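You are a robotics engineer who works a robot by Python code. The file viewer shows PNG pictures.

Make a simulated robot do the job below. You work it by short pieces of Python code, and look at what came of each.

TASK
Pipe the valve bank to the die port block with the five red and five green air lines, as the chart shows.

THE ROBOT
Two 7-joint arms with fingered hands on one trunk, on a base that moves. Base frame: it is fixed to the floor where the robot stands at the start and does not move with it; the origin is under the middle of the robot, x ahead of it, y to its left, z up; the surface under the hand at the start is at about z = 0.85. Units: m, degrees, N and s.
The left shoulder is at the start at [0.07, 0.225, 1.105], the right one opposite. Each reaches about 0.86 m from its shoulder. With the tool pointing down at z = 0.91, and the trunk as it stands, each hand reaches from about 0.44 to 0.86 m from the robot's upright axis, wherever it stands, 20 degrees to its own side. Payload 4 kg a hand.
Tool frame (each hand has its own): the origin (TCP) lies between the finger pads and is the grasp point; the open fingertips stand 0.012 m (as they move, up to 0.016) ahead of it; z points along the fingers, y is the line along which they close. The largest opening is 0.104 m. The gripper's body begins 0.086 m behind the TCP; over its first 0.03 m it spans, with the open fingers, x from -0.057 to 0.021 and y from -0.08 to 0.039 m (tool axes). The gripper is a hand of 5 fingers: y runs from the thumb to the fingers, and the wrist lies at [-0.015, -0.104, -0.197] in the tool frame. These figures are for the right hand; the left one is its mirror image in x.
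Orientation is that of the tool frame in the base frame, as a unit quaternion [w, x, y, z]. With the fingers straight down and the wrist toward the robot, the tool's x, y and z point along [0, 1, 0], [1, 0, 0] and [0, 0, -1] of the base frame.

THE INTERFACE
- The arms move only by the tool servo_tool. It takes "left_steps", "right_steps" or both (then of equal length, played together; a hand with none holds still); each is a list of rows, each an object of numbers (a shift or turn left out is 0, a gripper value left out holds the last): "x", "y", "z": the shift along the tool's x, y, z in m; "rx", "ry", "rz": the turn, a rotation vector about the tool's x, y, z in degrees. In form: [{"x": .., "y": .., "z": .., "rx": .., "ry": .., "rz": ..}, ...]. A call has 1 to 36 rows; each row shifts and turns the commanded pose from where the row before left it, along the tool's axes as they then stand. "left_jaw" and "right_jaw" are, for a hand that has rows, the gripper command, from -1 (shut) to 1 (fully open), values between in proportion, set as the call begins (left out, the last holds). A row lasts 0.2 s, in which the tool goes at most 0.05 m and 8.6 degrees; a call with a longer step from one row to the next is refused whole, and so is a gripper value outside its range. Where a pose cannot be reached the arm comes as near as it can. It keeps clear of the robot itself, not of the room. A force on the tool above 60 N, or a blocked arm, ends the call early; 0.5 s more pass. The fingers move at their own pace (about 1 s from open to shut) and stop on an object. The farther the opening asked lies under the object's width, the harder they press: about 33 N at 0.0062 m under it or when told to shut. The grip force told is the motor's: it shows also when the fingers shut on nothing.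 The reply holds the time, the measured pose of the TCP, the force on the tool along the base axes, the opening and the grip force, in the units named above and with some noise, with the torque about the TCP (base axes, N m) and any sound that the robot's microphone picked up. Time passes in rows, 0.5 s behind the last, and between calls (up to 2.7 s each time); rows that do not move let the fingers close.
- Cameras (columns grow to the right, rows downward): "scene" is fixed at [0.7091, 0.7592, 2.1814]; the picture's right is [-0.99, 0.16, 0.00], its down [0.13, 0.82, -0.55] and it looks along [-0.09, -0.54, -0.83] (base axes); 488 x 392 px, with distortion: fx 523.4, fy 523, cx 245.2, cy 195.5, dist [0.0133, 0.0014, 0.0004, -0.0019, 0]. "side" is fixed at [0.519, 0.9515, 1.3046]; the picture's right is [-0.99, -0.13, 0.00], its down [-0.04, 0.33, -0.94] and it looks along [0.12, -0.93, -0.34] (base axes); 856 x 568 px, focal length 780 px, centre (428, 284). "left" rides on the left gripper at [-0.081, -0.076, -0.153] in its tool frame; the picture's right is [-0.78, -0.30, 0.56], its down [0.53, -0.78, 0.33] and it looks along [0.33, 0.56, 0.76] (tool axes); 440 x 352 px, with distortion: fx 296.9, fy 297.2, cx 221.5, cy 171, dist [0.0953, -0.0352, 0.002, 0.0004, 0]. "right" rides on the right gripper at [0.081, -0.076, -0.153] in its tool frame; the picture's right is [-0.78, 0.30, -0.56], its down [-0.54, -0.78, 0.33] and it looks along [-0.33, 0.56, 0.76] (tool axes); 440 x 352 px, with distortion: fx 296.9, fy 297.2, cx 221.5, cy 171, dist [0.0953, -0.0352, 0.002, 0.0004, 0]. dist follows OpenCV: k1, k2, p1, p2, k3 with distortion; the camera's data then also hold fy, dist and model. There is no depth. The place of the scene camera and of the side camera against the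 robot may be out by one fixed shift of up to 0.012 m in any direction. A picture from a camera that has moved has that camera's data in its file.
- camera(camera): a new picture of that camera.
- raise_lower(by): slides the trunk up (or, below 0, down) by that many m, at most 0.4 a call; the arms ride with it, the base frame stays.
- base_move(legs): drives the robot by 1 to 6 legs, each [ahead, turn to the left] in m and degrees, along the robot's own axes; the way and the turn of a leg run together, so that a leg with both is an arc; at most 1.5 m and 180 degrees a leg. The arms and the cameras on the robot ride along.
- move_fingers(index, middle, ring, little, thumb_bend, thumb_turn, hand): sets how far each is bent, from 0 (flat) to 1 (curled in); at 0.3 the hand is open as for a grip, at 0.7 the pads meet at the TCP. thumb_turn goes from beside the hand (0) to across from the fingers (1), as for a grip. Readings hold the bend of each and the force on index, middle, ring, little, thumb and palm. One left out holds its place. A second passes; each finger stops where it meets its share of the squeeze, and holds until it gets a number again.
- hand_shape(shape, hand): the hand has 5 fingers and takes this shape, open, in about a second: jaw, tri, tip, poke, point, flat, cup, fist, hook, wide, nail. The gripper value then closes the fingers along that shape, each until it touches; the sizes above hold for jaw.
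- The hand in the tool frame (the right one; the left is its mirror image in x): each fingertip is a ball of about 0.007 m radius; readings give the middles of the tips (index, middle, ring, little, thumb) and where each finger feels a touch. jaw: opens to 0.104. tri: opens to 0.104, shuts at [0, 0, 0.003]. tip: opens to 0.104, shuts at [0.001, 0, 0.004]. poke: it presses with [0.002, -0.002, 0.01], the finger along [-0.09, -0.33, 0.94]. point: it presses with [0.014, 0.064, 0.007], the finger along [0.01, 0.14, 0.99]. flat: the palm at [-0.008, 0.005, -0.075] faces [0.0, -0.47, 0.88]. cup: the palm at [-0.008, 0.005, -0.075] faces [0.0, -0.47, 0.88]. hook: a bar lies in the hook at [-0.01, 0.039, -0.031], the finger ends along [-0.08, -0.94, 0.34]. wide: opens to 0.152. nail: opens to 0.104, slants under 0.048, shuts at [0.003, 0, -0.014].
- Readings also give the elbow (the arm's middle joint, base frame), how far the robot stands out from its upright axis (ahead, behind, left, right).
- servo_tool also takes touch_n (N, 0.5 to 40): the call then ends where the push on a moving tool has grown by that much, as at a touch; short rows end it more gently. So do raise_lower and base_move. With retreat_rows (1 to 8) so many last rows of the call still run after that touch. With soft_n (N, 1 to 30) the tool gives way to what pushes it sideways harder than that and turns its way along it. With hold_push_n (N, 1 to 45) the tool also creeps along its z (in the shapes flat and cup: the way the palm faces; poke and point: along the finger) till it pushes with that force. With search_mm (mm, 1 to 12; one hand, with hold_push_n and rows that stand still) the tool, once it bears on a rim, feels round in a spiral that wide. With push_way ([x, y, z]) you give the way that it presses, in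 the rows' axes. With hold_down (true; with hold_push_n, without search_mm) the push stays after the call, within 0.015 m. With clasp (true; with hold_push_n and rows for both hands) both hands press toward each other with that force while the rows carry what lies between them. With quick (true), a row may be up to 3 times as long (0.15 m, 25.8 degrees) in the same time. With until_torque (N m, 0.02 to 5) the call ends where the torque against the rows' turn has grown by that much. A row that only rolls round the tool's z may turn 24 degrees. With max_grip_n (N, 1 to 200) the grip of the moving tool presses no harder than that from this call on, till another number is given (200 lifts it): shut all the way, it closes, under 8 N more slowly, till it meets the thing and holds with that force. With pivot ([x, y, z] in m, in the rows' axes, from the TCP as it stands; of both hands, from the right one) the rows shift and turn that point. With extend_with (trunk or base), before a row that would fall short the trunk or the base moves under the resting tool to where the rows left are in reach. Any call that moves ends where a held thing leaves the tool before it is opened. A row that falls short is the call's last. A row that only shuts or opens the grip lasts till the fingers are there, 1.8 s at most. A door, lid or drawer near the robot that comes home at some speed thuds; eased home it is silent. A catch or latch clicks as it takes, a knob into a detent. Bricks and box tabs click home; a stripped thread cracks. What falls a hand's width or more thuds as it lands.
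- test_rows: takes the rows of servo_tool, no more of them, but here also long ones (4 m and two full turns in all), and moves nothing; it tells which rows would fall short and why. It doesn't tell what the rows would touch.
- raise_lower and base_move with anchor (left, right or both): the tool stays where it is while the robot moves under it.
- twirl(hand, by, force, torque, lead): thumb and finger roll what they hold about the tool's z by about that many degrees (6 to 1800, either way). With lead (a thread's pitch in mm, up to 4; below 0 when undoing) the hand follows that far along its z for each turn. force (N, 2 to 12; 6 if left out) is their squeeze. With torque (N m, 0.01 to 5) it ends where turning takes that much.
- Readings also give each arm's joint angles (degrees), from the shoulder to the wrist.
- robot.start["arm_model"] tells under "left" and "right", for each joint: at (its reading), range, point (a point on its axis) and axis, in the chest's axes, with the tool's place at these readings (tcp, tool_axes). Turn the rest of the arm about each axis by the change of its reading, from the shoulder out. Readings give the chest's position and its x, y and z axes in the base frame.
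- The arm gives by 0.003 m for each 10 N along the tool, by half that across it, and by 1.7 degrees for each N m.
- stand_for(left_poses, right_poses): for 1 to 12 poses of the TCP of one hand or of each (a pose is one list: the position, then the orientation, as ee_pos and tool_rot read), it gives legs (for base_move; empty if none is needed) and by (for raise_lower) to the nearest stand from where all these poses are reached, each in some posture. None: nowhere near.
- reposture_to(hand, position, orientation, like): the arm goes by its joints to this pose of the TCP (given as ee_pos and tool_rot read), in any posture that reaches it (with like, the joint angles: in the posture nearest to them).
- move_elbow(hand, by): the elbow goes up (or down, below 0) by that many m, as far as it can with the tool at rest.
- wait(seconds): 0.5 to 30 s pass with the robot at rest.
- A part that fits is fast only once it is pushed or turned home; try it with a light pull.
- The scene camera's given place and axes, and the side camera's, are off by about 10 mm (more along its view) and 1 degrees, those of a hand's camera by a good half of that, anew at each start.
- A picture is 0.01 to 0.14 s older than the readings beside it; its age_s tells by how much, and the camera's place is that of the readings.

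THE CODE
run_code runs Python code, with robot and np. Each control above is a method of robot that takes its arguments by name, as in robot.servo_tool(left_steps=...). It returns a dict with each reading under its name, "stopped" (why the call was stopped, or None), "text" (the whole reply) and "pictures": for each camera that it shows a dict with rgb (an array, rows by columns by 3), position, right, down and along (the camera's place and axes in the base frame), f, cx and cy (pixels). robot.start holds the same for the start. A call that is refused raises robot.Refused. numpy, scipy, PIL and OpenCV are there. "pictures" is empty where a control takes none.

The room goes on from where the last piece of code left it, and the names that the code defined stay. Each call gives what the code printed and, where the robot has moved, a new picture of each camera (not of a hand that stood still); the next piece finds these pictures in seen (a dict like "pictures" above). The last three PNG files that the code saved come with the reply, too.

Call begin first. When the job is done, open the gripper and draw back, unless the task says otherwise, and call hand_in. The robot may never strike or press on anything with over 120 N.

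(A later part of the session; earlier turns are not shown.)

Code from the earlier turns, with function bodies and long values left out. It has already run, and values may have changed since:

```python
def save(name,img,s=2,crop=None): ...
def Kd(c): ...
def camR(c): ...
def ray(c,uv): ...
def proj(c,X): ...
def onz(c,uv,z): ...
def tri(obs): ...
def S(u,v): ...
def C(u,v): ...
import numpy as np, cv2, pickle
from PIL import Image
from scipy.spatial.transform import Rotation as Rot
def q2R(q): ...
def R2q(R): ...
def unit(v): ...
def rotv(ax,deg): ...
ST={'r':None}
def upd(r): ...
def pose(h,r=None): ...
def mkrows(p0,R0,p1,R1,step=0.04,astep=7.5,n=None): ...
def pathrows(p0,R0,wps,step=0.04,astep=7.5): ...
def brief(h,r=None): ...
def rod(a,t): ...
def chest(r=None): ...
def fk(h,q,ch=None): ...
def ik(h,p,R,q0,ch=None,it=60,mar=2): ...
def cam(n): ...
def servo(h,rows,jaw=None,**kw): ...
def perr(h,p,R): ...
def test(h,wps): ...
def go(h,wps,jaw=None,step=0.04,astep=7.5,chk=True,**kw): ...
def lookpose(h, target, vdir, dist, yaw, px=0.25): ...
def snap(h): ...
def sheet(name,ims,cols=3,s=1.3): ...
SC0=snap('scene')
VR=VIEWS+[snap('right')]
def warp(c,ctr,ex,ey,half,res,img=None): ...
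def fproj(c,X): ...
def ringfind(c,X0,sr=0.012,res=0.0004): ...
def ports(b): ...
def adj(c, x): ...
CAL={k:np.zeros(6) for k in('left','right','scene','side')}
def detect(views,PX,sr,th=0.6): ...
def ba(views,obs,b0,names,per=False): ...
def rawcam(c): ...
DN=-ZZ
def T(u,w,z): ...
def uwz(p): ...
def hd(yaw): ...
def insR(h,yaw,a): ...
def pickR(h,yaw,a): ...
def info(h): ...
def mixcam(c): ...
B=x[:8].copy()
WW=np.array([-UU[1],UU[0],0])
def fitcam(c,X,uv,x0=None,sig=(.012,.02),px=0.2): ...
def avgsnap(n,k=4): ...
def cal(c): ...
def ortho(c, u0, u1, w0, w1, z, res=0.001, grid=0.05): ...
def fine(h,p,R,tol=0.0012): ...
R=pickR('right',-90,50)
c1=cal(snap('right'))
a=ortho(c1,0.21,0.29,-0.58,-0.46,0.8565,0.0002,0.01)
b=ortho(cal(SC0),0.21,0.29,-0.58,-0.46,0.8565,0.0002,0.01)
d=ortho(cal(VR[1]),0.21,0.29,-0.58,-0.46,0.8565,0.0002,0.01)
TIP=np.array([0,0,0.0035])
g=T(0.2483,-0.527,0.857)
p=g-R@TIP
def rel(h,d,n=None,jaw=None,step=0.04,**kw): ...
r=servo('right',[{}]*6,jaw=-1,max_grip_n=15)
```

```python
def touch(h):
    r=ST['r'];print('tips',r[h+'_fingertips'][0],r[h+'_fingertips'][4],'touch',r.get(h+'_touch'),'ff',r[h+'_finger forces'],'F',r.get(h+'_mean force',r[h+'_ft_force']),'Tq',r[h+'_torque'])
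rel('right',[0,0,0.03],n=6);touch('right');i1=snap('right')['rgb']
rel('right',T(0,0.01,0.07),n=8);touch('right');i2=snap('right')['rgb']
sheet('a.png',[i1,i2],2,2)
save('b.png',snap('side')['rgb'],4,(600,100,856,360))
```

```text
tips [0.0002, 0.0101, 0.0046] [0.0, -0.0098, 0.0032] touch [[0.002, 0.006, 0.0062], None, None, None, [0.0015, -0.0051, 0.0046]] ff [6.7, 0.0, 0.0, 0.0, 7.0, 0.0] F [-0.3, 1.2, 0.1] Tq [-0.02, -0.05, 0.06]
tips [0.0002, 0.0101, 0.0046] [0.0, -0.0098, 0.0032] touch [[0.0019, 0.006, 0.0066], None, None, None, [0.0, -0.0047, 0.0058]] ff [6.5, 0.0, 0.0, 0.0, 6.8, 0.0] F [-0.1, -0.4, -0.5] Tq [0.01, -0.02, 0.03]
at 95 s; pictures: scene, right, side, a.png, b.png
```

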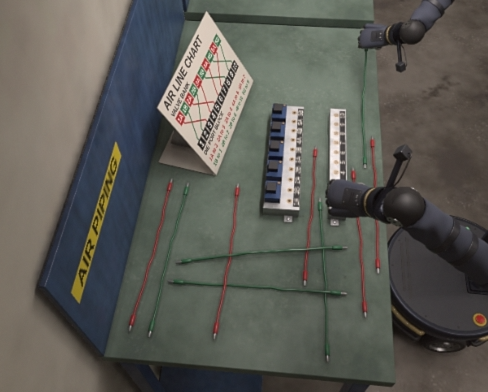

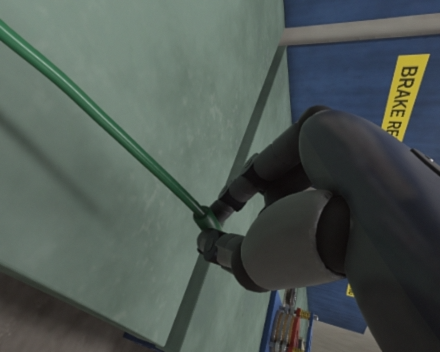

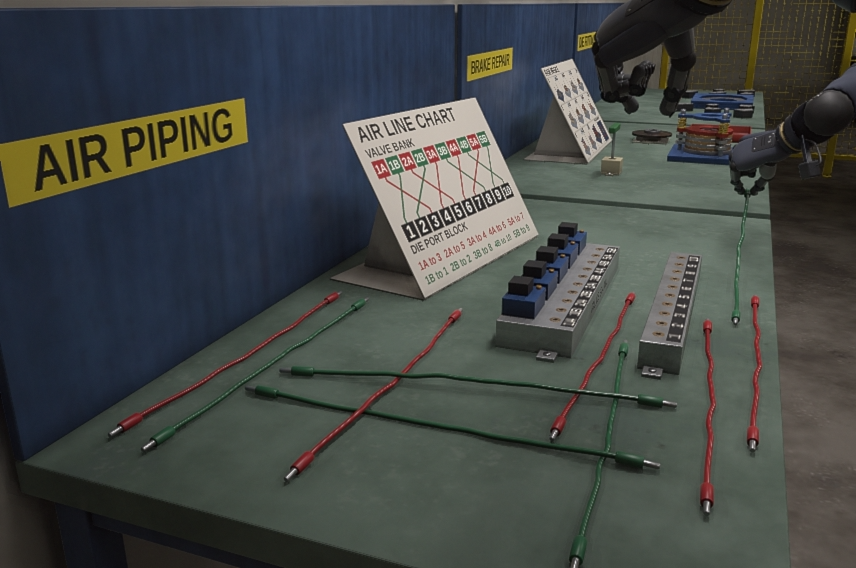

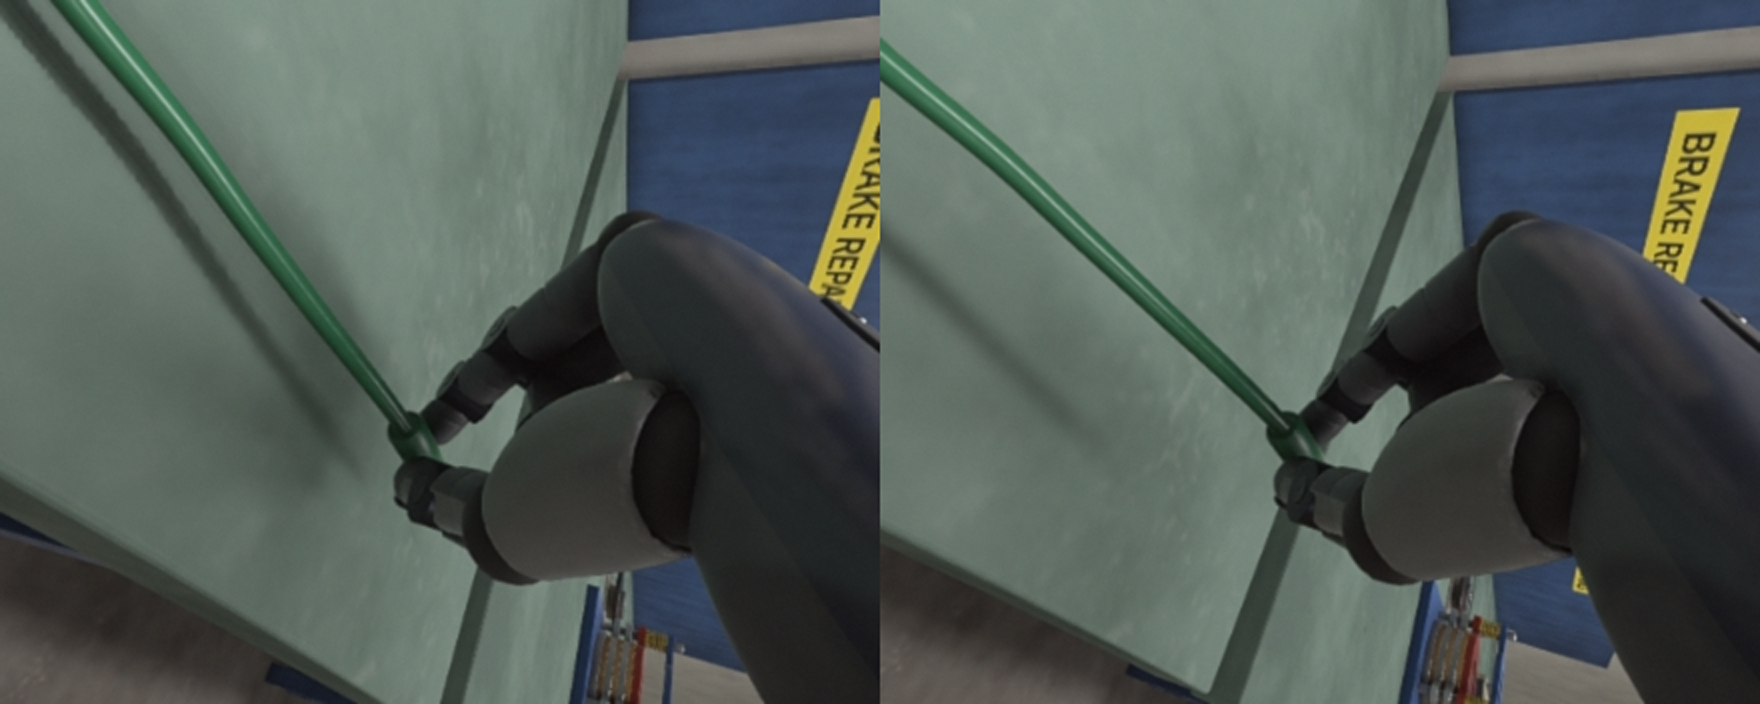

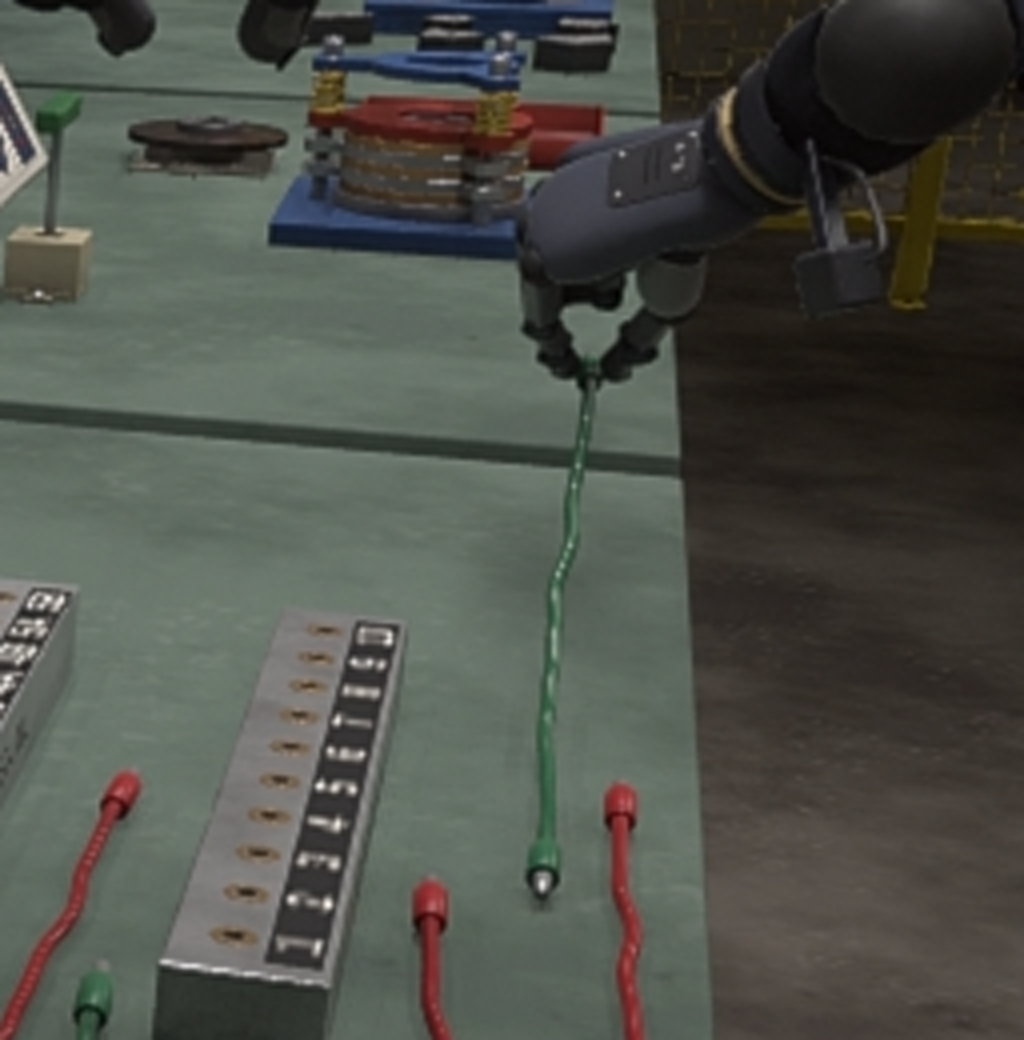

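```python
def plane(c,ctr,ex,ey,half,res,grid=0.01):
    im,X,uv=warp(c,ctr,ex,ey,half,res);im=im.copy();H,W_=im.shape[:2]
    cv2.drawMarker(im,(W_//2,H//2),(255,255,0),cv2.MARKER_CROSS,12,1)
    if grid:
        for k in range(-30,31):
            cv2.line(im,(int(W_//2+k*grid/res),0),(int(W_//2+k*grid/res),8),(255,255,0),1);cv2.line(im,(0,int(H//2+k*grid/res)),(8,int(H//2+k*grid/res)),(255,255,0),1)
    return im
c=cal(snap('right'));p,R=pose('right')
a=plane(c,p+0.05*WW,-WW,DN,(0.1,0.06),0.00025)
s=cal(avgsnap('scene'))
b=plane(s,T(0.248,-0.31,0.92),-WW,DN,(0.28,0.168),0.0007,0.05)
Image.fromarray(np.hstack([a[:481],b[:481]])).save('a.png')
print(ST['r']['right_finger_force'])
```

```text
6.6
at 95 s; pictures: a.png
```

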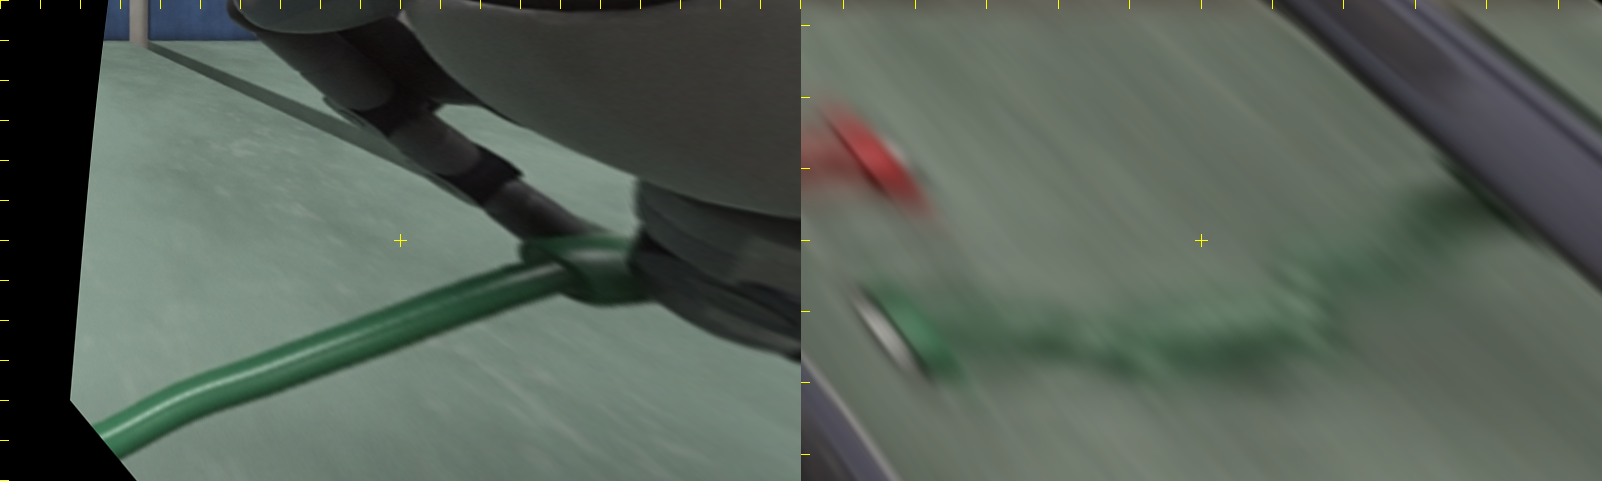

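```python
R=pickR('right',-90,50)
go('right',[(T(0.26,-0.42,1.12),R),(T(0.30,-0.32,1.27),R),(T(0.36,-0.33,1.32),R)],step=0.02);touch('right');info('right')
upd(robot.wait(seconds=2));touch('right')
c=cal(snap('right'));p,R=pose('right')
a=plane(c,p+0.05*WW,-WW,DN,(0.1,0.06),0.00025)
Image.fromarray(a).save('a.png')
```

```text
STOPPED: stopped in row 19 (right hand): the held thing left the tool; the commanded pose is now the measured one
tips [0.0015, 0.0039, 0.0044] [0.0001, -0.0069, 0.0037] touch None ff [0.1, 0.0, 0.1, 0.1, 0.0, 0.0] F [0.0, -0.7, -0.6] Tq [-0.01, -0.03, -0.02]
right uwz [ 0.2916 -0.3452  1.2308] q [91.9, 51.4, -82.2, 127.5, 45.2, -115.0, 46.9] elb [ 0.094  -0.5215  1.3547] F [0.0, -0.7, -0.6] w 0.0003 ff [0.1, 0.0, 0.1, 0.1, 0.0, 0.0] chest [-0.1915 -0.0478  1.3445]
tips [0.002, 0.0063, 0.0042] [-0.0002, -0.0063, 0.003] touch None ff [0.0, 0.0, 0.0, 0.0, 0.0, 0.0] F [-0.25, 0.03, -0.04] Tq [0.03, 0.0, 0.0]
at 101 s; pictures: scene, right, side, a.png
```

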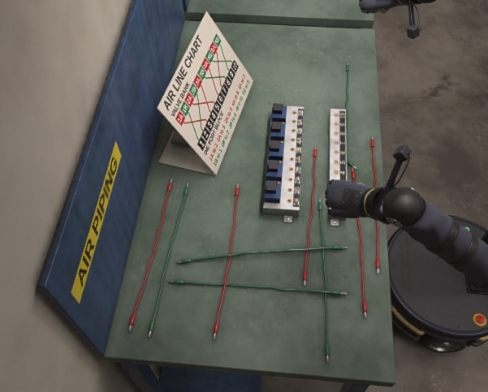

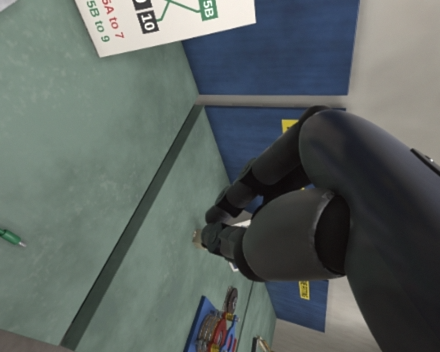

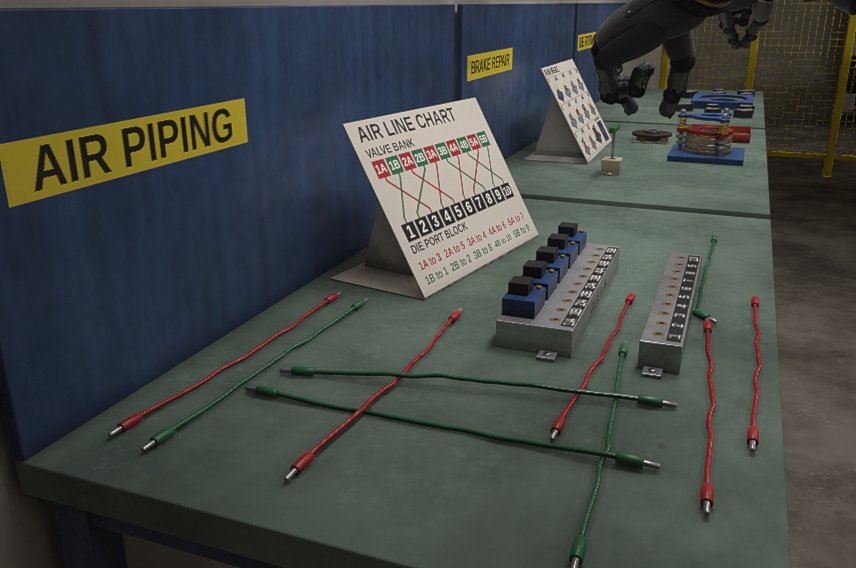

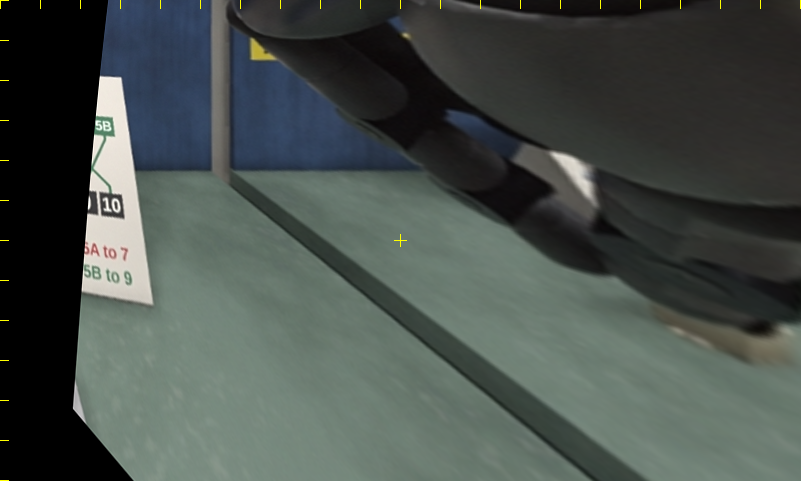

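```python
s=cal(avgsnap('scene'));d=cal(avgsnap('side'))
Image.fromarray(np.vstack([ortho(s,0.18,0.40,-0.6,0.05,0.856,0.0005),ortho(d,0.18,0.40,-0.6,0.05,0.856,0.0005)])).save('a.png')
save('b.png',d['rgb'],7,(630,220,790,360))
```

```text
at 101 s; pictures: a.png, b.png
```

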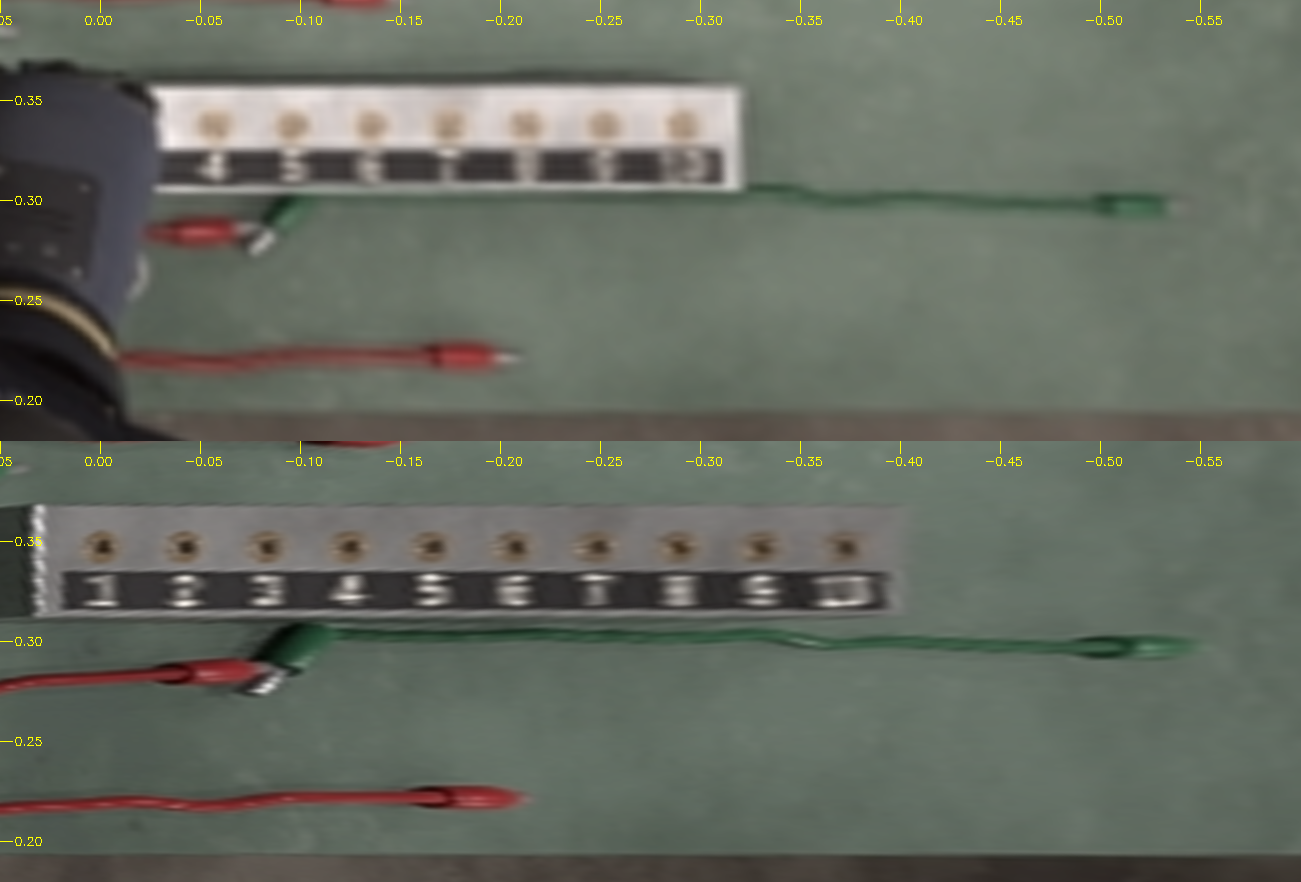

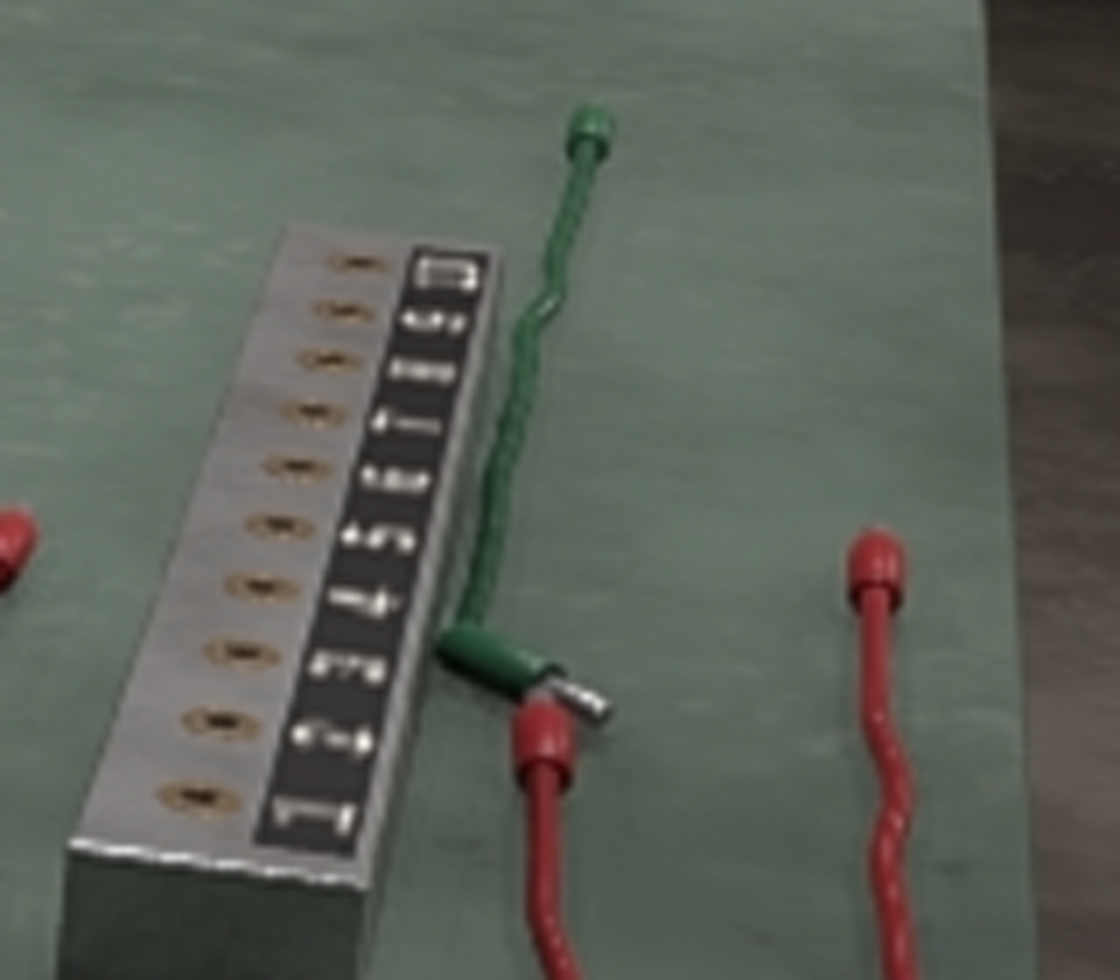

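```python
def wtouch(h):
    r=ST['r'];p,R=pose(h);t=r.get(h+'_touch')
    tips=np.array(r[h+'_fingertips']);print('  tips uwz',uwz(p+R@tips[0]),uwz(p+R@tips[4]),'touch',[None if x is None else uwz(p+R@np.array(x)) for x in t] if t else None)
R=pickR('right',-90,50);g=T(0.297,-0.516,0.857);p=g-R@TIP
go('right',[(T(0.29,-0.48,1.05),R),(p+[0,0,0.05],R)],jaw=-0.55);fine('right',p+[0,0,0.05],R)
c1=cal(snap('right'))
Image.fromarray(ortho(c1,0.26,0.34,-0.57,-0.45,0.856,0.0002,0.01)).save('a.png')
```

```text
at 104 s; pictures: scene, right, side, a.png
```

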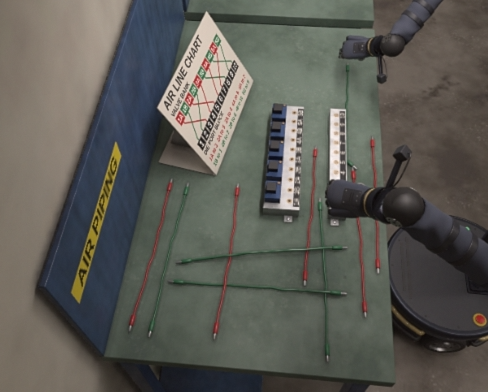

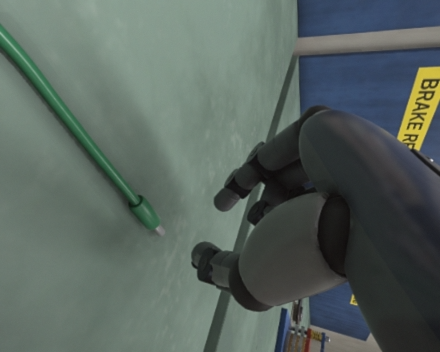

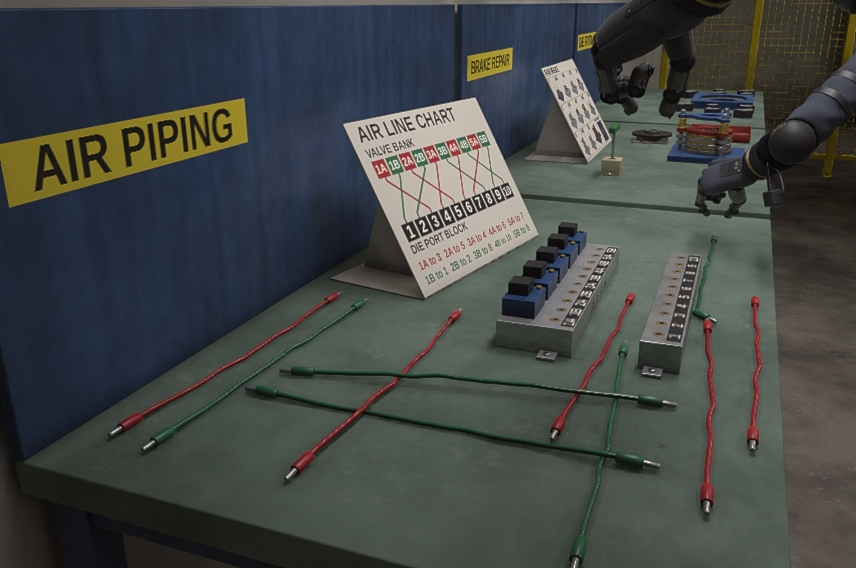

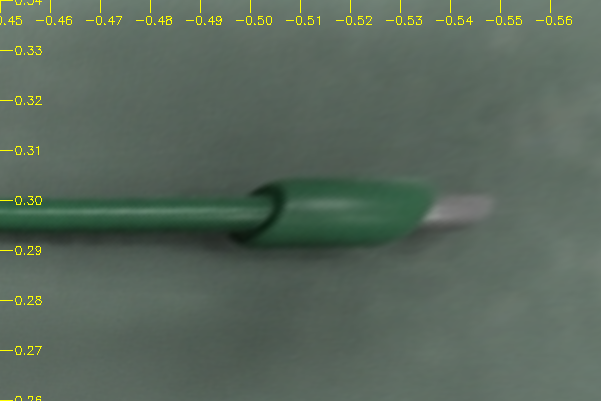

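```python
g=T(0.2975,-0.516,0.857);p=g-R@TIP
go('right',[(p+[0,0,0.010],R)],step=0.02);fine('right',p+[0,0,0.010],R)
r=servo('right',mkrows(*pose('right'),p+[0,0,-0.004],R,0.002),touch_n=2.0);touch('right');wtouch('right')
for i in range(3):
    rel('right',[0,0,-0.0015],n=1);servo('right',[{}]*3);touch('right');wtouch('right');print(uwz(pose('right')[0]))
```

```text
STOPPED: stopped in row 6 (right hand): the force on the tool changed by as much as was asked; the commanded pose now lies on the row's line, as far along as the tool got
tips [-0.0005, 0.0195, 0.0042] [0.0, -0.0194, 0.0029] touch None ff [0.4, 0.0, 0.1, 0.1, 0.3, 0.0] F [-0.2, -0.3, 0.0] Tq [0.01, 0.01, -0.01]
  tips uwz [ 0.3162 -0.5175  0.8581] [ 0.2773 -0.5163  0.8589] touch None
tips [0.0009, 0.019, 0.0043] [-0.0015, -0.0191, 0.0036] touch [[0.003, 0.0197, 0.0123], None, None, None, [0.0031, -0.0229, 0.0131]] ff [0.7, 0.0, 0.1, 0.0, 2.1, 0.1] F [0.31, 0.4, 2.44] Tq [-0.01, 0.07, 0.0]
  tips uwz [ 0.3151 -0.5164  0.857 ] [ 0.277  -0.5178  0.8591] touch [array([ 0.3158, -0.5199,  0.8495]), None, None, None, array([ 0.2732, -0.5204,  0.8489])]
[ 0.2961 -0.5144  0.8609]
tips [0.0, 0.0182, 0.0046] [-0.0007, -0.0202, 0.0033] touch [[0.0028, 0.0196, 0.0121], None, None, None, [0.0027, -0.0227, 0.0123]] ff [3.4, 0.0, 0.0, 0.0, 2.4, 0.0] F [-0.57, 0.94, 5.78] Tq [-0.01, -0.01, 0.04]
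  tips uwz [ 0.3149 -0.5175  0.857 ] [ 0.2765 -0.5171  0.8584] touch [array([ 0.3163, -0.5202,  0.8495]), None, None, None, array([ 0.274 , -0.5203,  0.8493])]
[ 0.2967 -0.5145  0.8605]
tips [0.0, 0.0182, 0.0046] [0.0, -0.02, 0.0026] touch [[0.0012, 0.0197, 0.0132], None, None, None, [0.0032, -0.0229, 0.0124]] ff [7.2, 0.1, 0.1, 0.1, 2.9, 0.0] F [-1.16, 1.14, 9.18] Tq [-0.08, -0.01, 0.06]
  tips uwz [ 0.3153 -0.5175  0.8582] [ 0.2771 -0.5162  0.8598] touch [array([ 0.3168, -0.5221,  0.8508]), None, None, None, array([ 0.2742, -0.5201,  0.8502])]
[ 0.2971 -0.5145  0.8617]
at 111 s; pictures: scene, right, side
```

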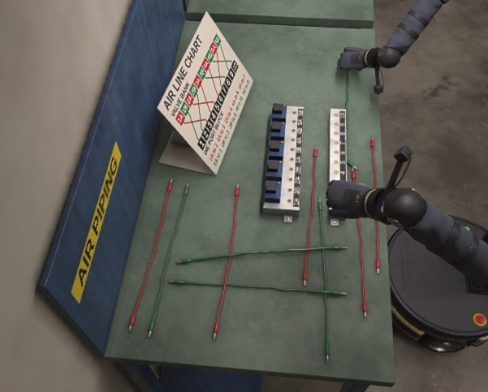

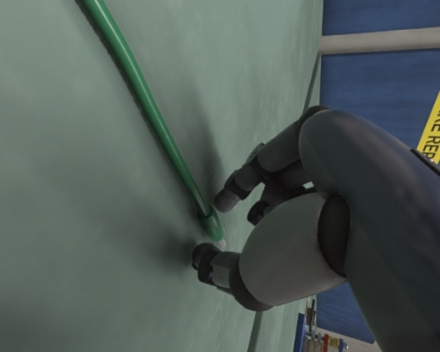

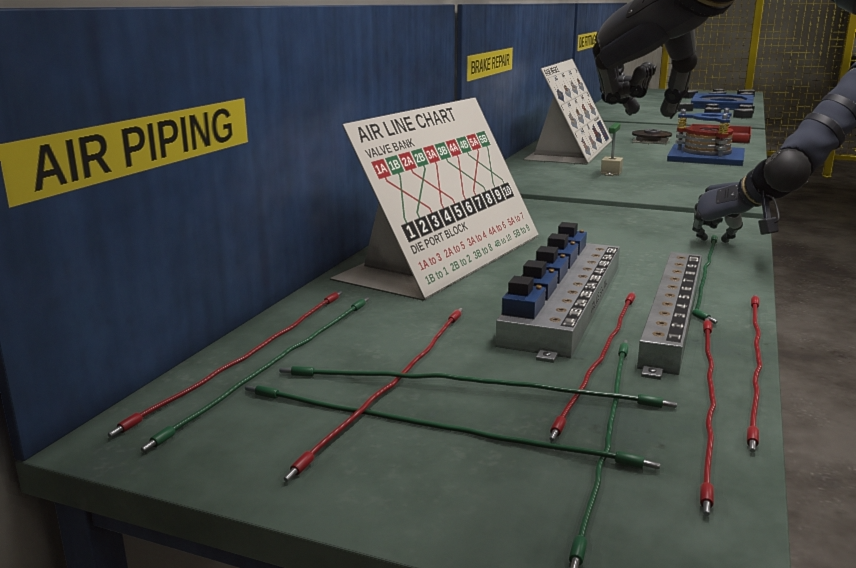

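```python
rel('right',[0,0,0.04],n=3)
upd(robot.hand_shape(shape='nail',hand='right'));servo('right',[{}]*5,jaw=-0.55);touch('right');print(ST['r']['right_grip_width'])
def tipmid(h):
    t=np.array(ST['r'][h+'_fingertips']);return (t[0]+t[4])/2
NT=tipmid('right');print(NT)
g=T(0.2975,-0.516,0.857);p=g-R@NT
go('right',[(p+[0,0,0.03],R),(p+[0,0,0.010],R)],step=0.02);fine('right',p+[0,0,0.010],R)
i1=snap('right')['rgb']
r=servo('right',mkrows(*pose('right'),p+[0,0,-0.006],R,0.002),touch_n=2.0);touch('right');wtouch('right')
rel('right',[0,0,-0.001],n=1);servo('right',[{}]*3);touch('right');wtouch('right')
i2=snap('right')['rgb']
sheet('a.png',[i1[120:320,100:340],i2[120:320,100:340]],2,3.5)
```

```text
tips [0.0021, 0.0188, -0.0125] [0.0018, -0.0202, -0.0139] touch None ff [0.1, 0.0, 0.0, 0.0, 0.0, 0.0] F [0.17, 0.02, 0.01] Tq [0.0, -0.02, 0.01]
0.0233
[ 0.0019 -0.0007 -0.0132]
STOPPED: stopped in row 8 (right hand): the force on the tool changed by as much as was asked; the commanded pose now lies on the row's line, as far along as the tool got
tips [0.0022, 0.0193, -0.014] [0.0018, -0.0202, -0.0139] touch [[0.0054, 0.0153, -0.0064], None, None, None, None] ff [0.7, 0.1, 0.0, 0.0, 0.0, 0.1] F [-0.6, 1.0, 1.5] Tq [0.02, -0.03, 0.01]
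  tips uwz [ 0.3179 -0.5155  0.858 ] [ 0.2784 -0.5159  0.858 ] touch [array([ 0.314 , -0.5179,  0.8501]), None, None, None, None]
tips [0.0022, 0.0193, -0.014] [0.0018, -0.0202, -0.0139] touch [[0.0052, 0.0151, -0.0059], None, None, None, [0.0079, -0.0137, -0.0076]] ff [2.2, 0.1, 0.0, 0.1, 0.3, 0.0] F [1.16, 0.47, 2.1] Tq [0.01, -0.05, -0.01]
  tips uwz [ 0.3175 -0.5159  0.8579] [ 0.278  -0.5163  0.8579] touch [array([ 0.3133, -0.5188,  0.8497]), None, None, None, array([ 0.2845, -0.5157,  0.8492])]
at 121 s; pictures: scene, right, side, a.png
```

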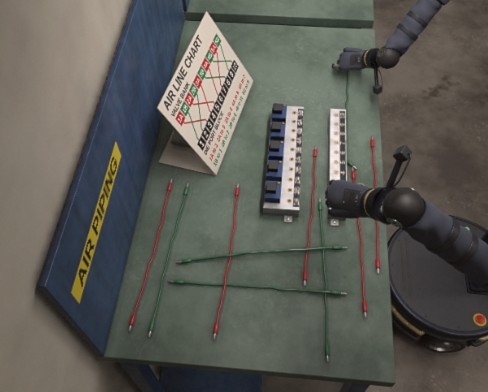

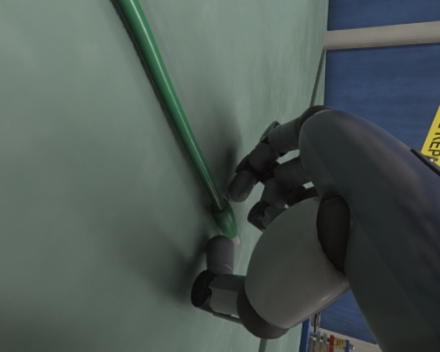

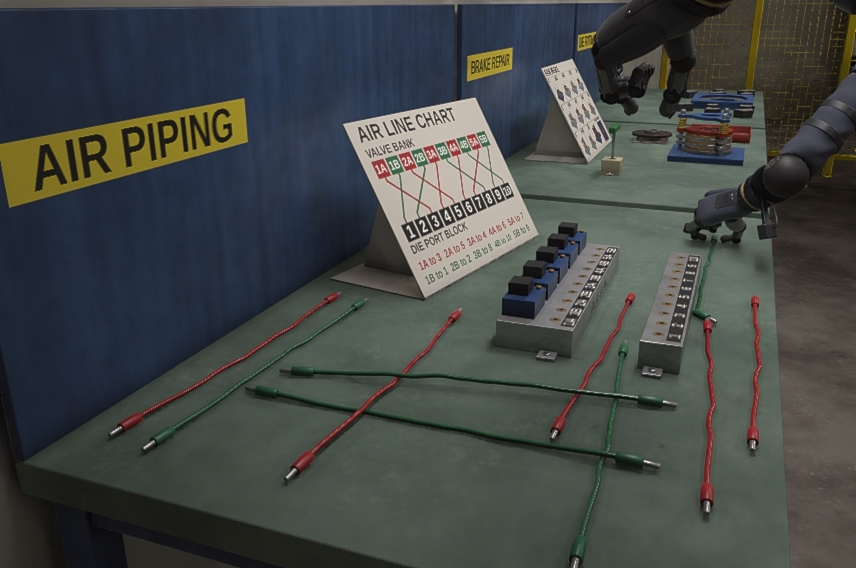

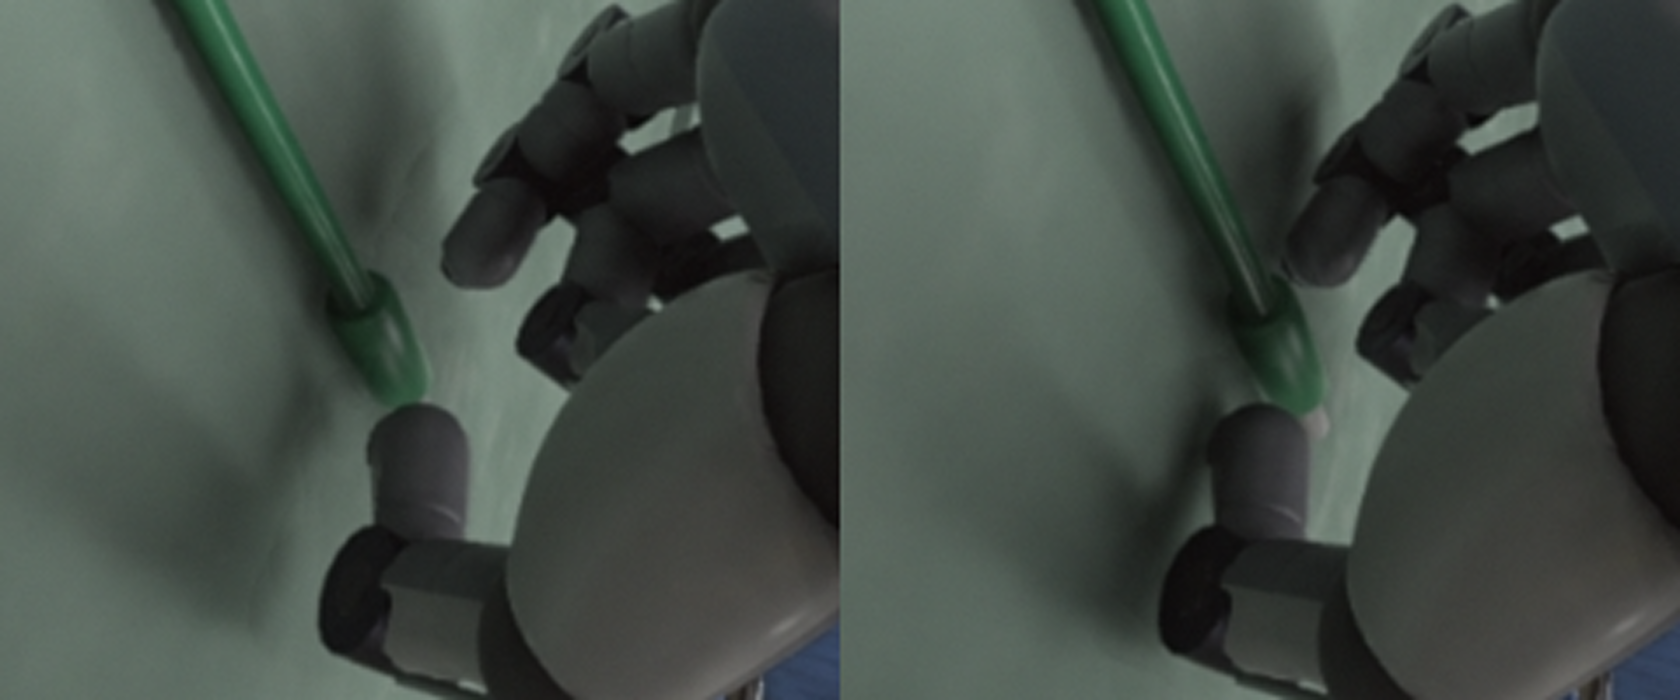

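```python
pw=(pose('right')[1].T@DN).tolist()
r=servo('right',[{}]*6,jaw=-1,max_grip_n=8,hold_push_n=3,push_way=pw);touch('right');wtouch('right');print(r['right_grip_width'],r['right_finger_force'])
ims=[snap('right')['rgb']]
rel('right',[0,0,0.016],n=4);touch('right');ims.append(snap('right')['rgb'])
for i in range(2):
    upd(robot.wait(seconds=4));touch('right');ims.append(snap('right')['rgb'])
r=servo('right',[{}]*5,jaw=-1,max_grip_n=25);touch('right');ims.append(snap('right')['rgb'])
upd(robot.wait(seconds=6));touch('right');ims.append(snap('right')['rgb'])
sheet('a.png',[i[150:290,150:300] for i in ims],3,4)
```

```text
tips [0.0025, 0.0094, -0.0136] [0.0029, -0.0128, -0.0167] touch [[0.0016, 0.0053, -0.0088], None, None, None, [0.0013, -0.0071, -0.011]] ff [8.6, 0.0, 0.1, 0.0, 5.7, 0.0] F [1.46, -0.61, 3.3] Tq [-0.01, -0.03, 0.02]
  tips uwz [ 0.308  -0.5167  0.858 ] [ 0.2858 -0.5143  0.86  ] touch [array([ 0.3039, -0.5205,  0.8549]), None, None, None, array([ 0.2915, -0.5192,  0.8567])]
0.0082 7.9
tips [0.0034, 0.0097, -0.013] [0.0018, -0.0129, -0.0158] touch [[0.002, 0.0042, -0.0124], None, None, None, [0.0015, -0.0073, -0.0116]] ff [3.0, 0.0, 0.0, 0.0, 2.9, 0.0] F [0.5, 0.3, 0.0] Tq [-0.03, 0.03, 0.01]
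tips [0.0034, 0.0097, -0.013] [0.0018, -0.0129, -0.0158] touch [[0.0028, 0.004, -0.012], None, None, None, [0.0028, -0.0072, -0.0127]] ff [2.8, 0.0, 0.1, 0.0, 2.7, 0.0] F [0.04, 0.15, -0.13] Tq [0.0, 0.04, -0.01]
tips [0.0037, 0.0087, -0.0139] [0.0018, -0.0129, -0.0158] touch [[0.0019, 0.0042, -0.0111], None, None, None, [0.0021, -0.0085, -0.0128]] ff [3.5, 0.1, 0.0, 0.0, 3.4, 0.0] F [0.05, 0.03, -0.14] Tq [-0.03, 0.0, 0.02]
tips [0.0043, 0.0092, -0.0133] [0.0035, -0.0125, -0.0154] touch [[0.0017, 0.0042, -0.0098], None, None, None, [0.0015, -0.0071, -0.0098]] ff [10.2, 0.1, 0.1, 0.1, 10.2, 0.0] F [0.12, 0.22, -0.16] Tq [0.0, 0.01, -0.01]
tips [0.0043, 0.0092, -0.0133] [0.0035, -0.0125, -0.0154] touch [[0.0031, 0.0036, -0.01], None, None, None, [0.0016, -0.0073, -0.0101]] ff [9.3, 0.0, 0.0, 0.0, 9.4, 0.1] F [0.05, -0.04, -0.22] Tq [-0.02, 0.0, 0.01]
at 139 s; pictures: scene, right, side, a.png
```

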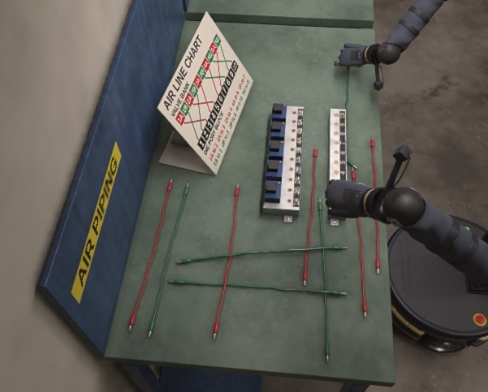

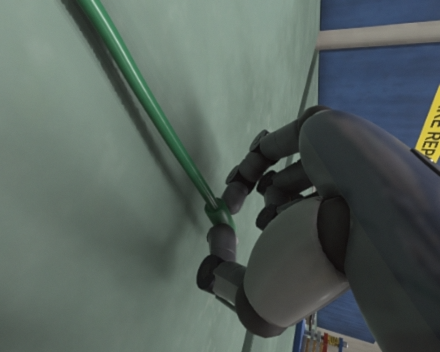

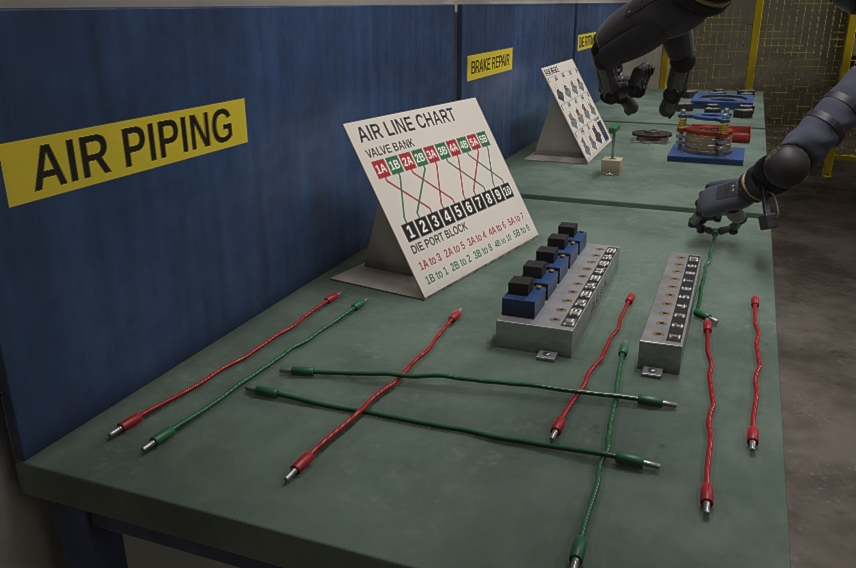

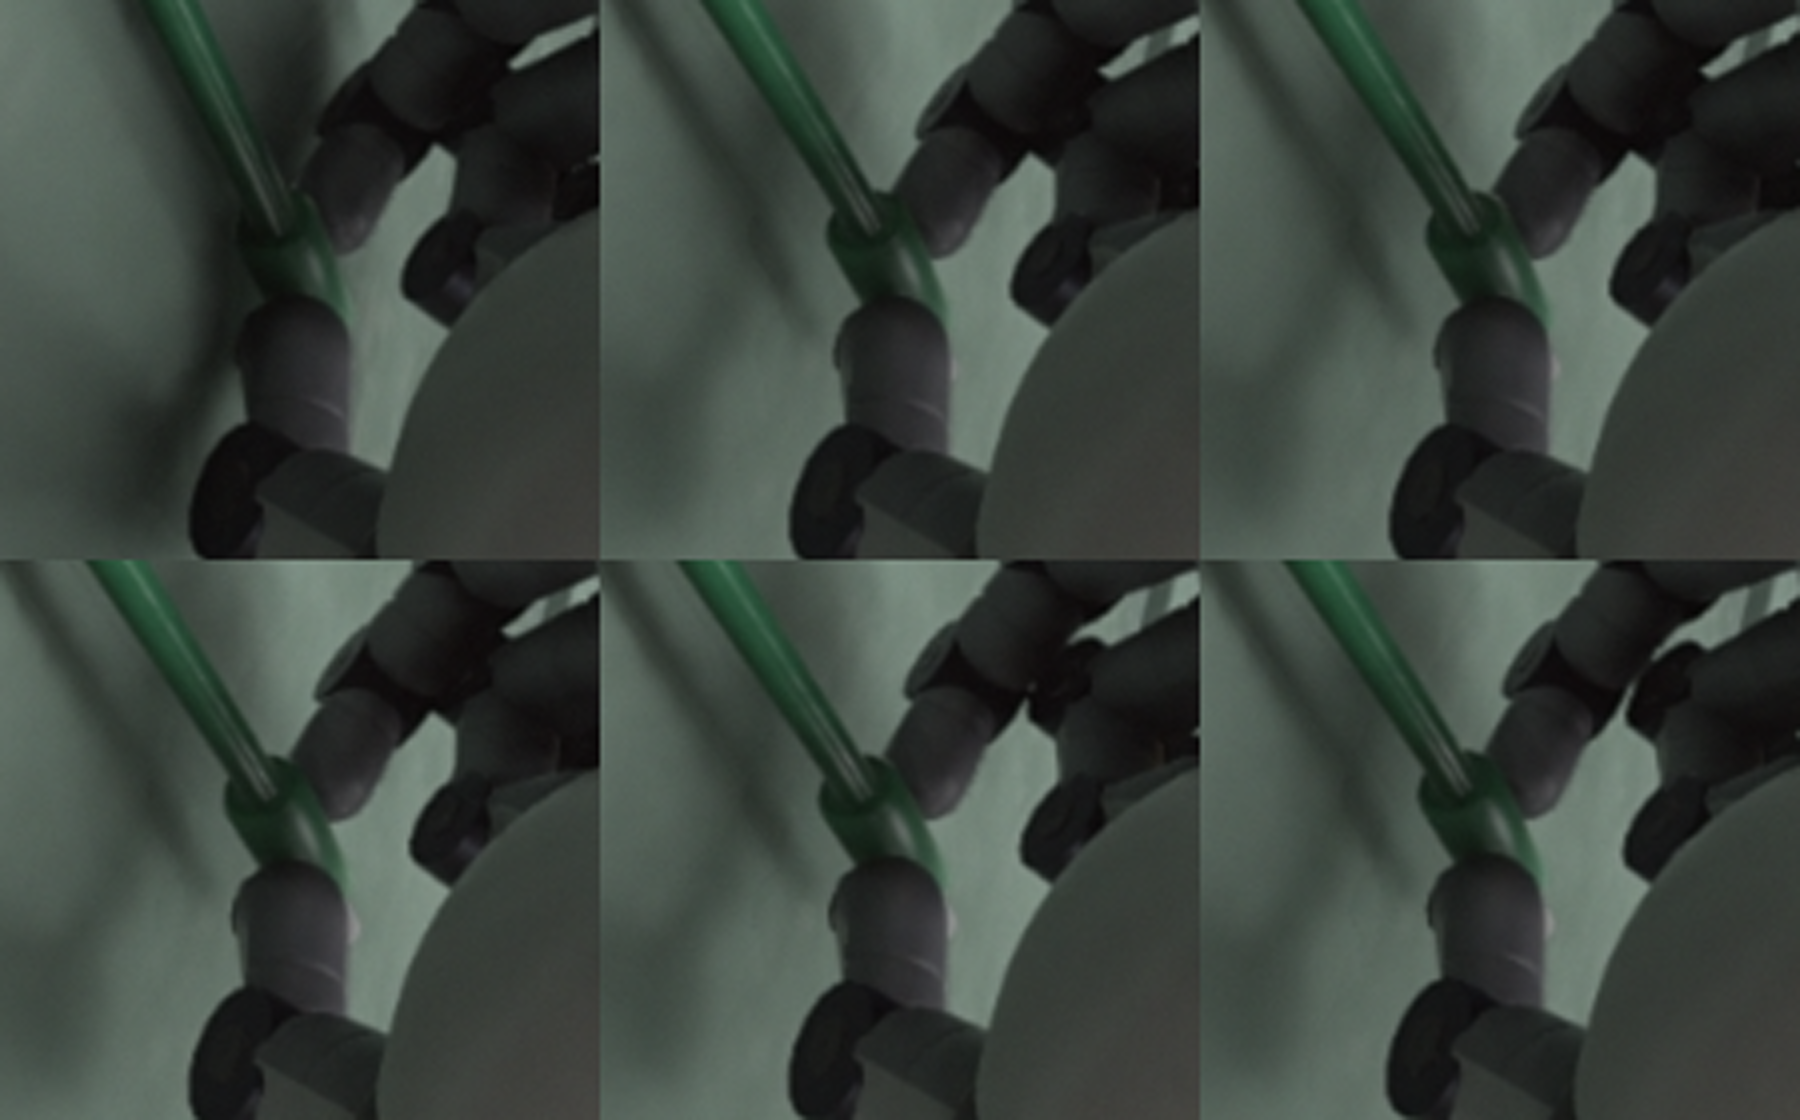

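```python
NT=np.array([0.0025,-0.0015,-0.011])
def tcp(g,R,off=None): return np.array(g)-R@(NT if off is None else off)
g0=T(0.30,-0.50,0.89)
R1=pickR('right',-90,50);R2=insR('right',90,50);Rm=R1@Rot.from_rotvec(Rot.from_matrix(R1.T@R2).as_rotvec()/2).as_matrix()
go('right',[(tcp(g0,R1),R1),(tcp(T(0.30,-0.48,0.90),Rm),Rm)],step=0.01,astep=5);touch('right');ims=[snap('right')['rgb']]
go('right',[(tcp(T(0.30,-0.45,0.91),R2),R2)],step=0.01,astep=5);touch('right');ims.append(snap('right')['rgb']);info('right')
sheet('a.png',ims,2,2)
save('b.png',avgsnap('side')['rgb'],5,(620,130,856,340))
```

```text
tips [0.0043, 0.0092, -0.0133] [0.0031, -0.0129, -0.0154] touch [[0.0026, 0.0033, -0.0097], None, None, None, [0.0013, -0.0062, -0.0097]] ff [8.7, 0.0, 0.1, 0.0, 8.6, 0.1] F [-0.3, 0.2, -0.8] Tq [0.0, 0.02, 0.01]
tips [0.0046, 0.009, -0.0127] [0.0052, -0.0114, -0.0153] touch [[0.0006, 0.0045, -0.0077], None, None, None, [0.001, -0.0074, -0.0071]] ff [9.6, 0.0, 0.0, 0.1, 9.3, 0.0] F [-0.3, 0.4, -0.6] Tq [0.0, -0.03, -0.01]
right uwz [ 0.302  -0.4437  0.9011] q [67.6, 61.7, -129.4, 62.8, 35.4, 45.1, 102.2] elb [ 0.0232 -0.5603  1.2701] F [-0.3, 0.4, -0.6] w 0.0049 ff [9.6, 0.0, 0.0, 0.1, 9.3, 0.0] chest [-0.1931 -0.0483  1.3478]
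at 144 s; pictures: scene, right, side, a.png, b.png
```

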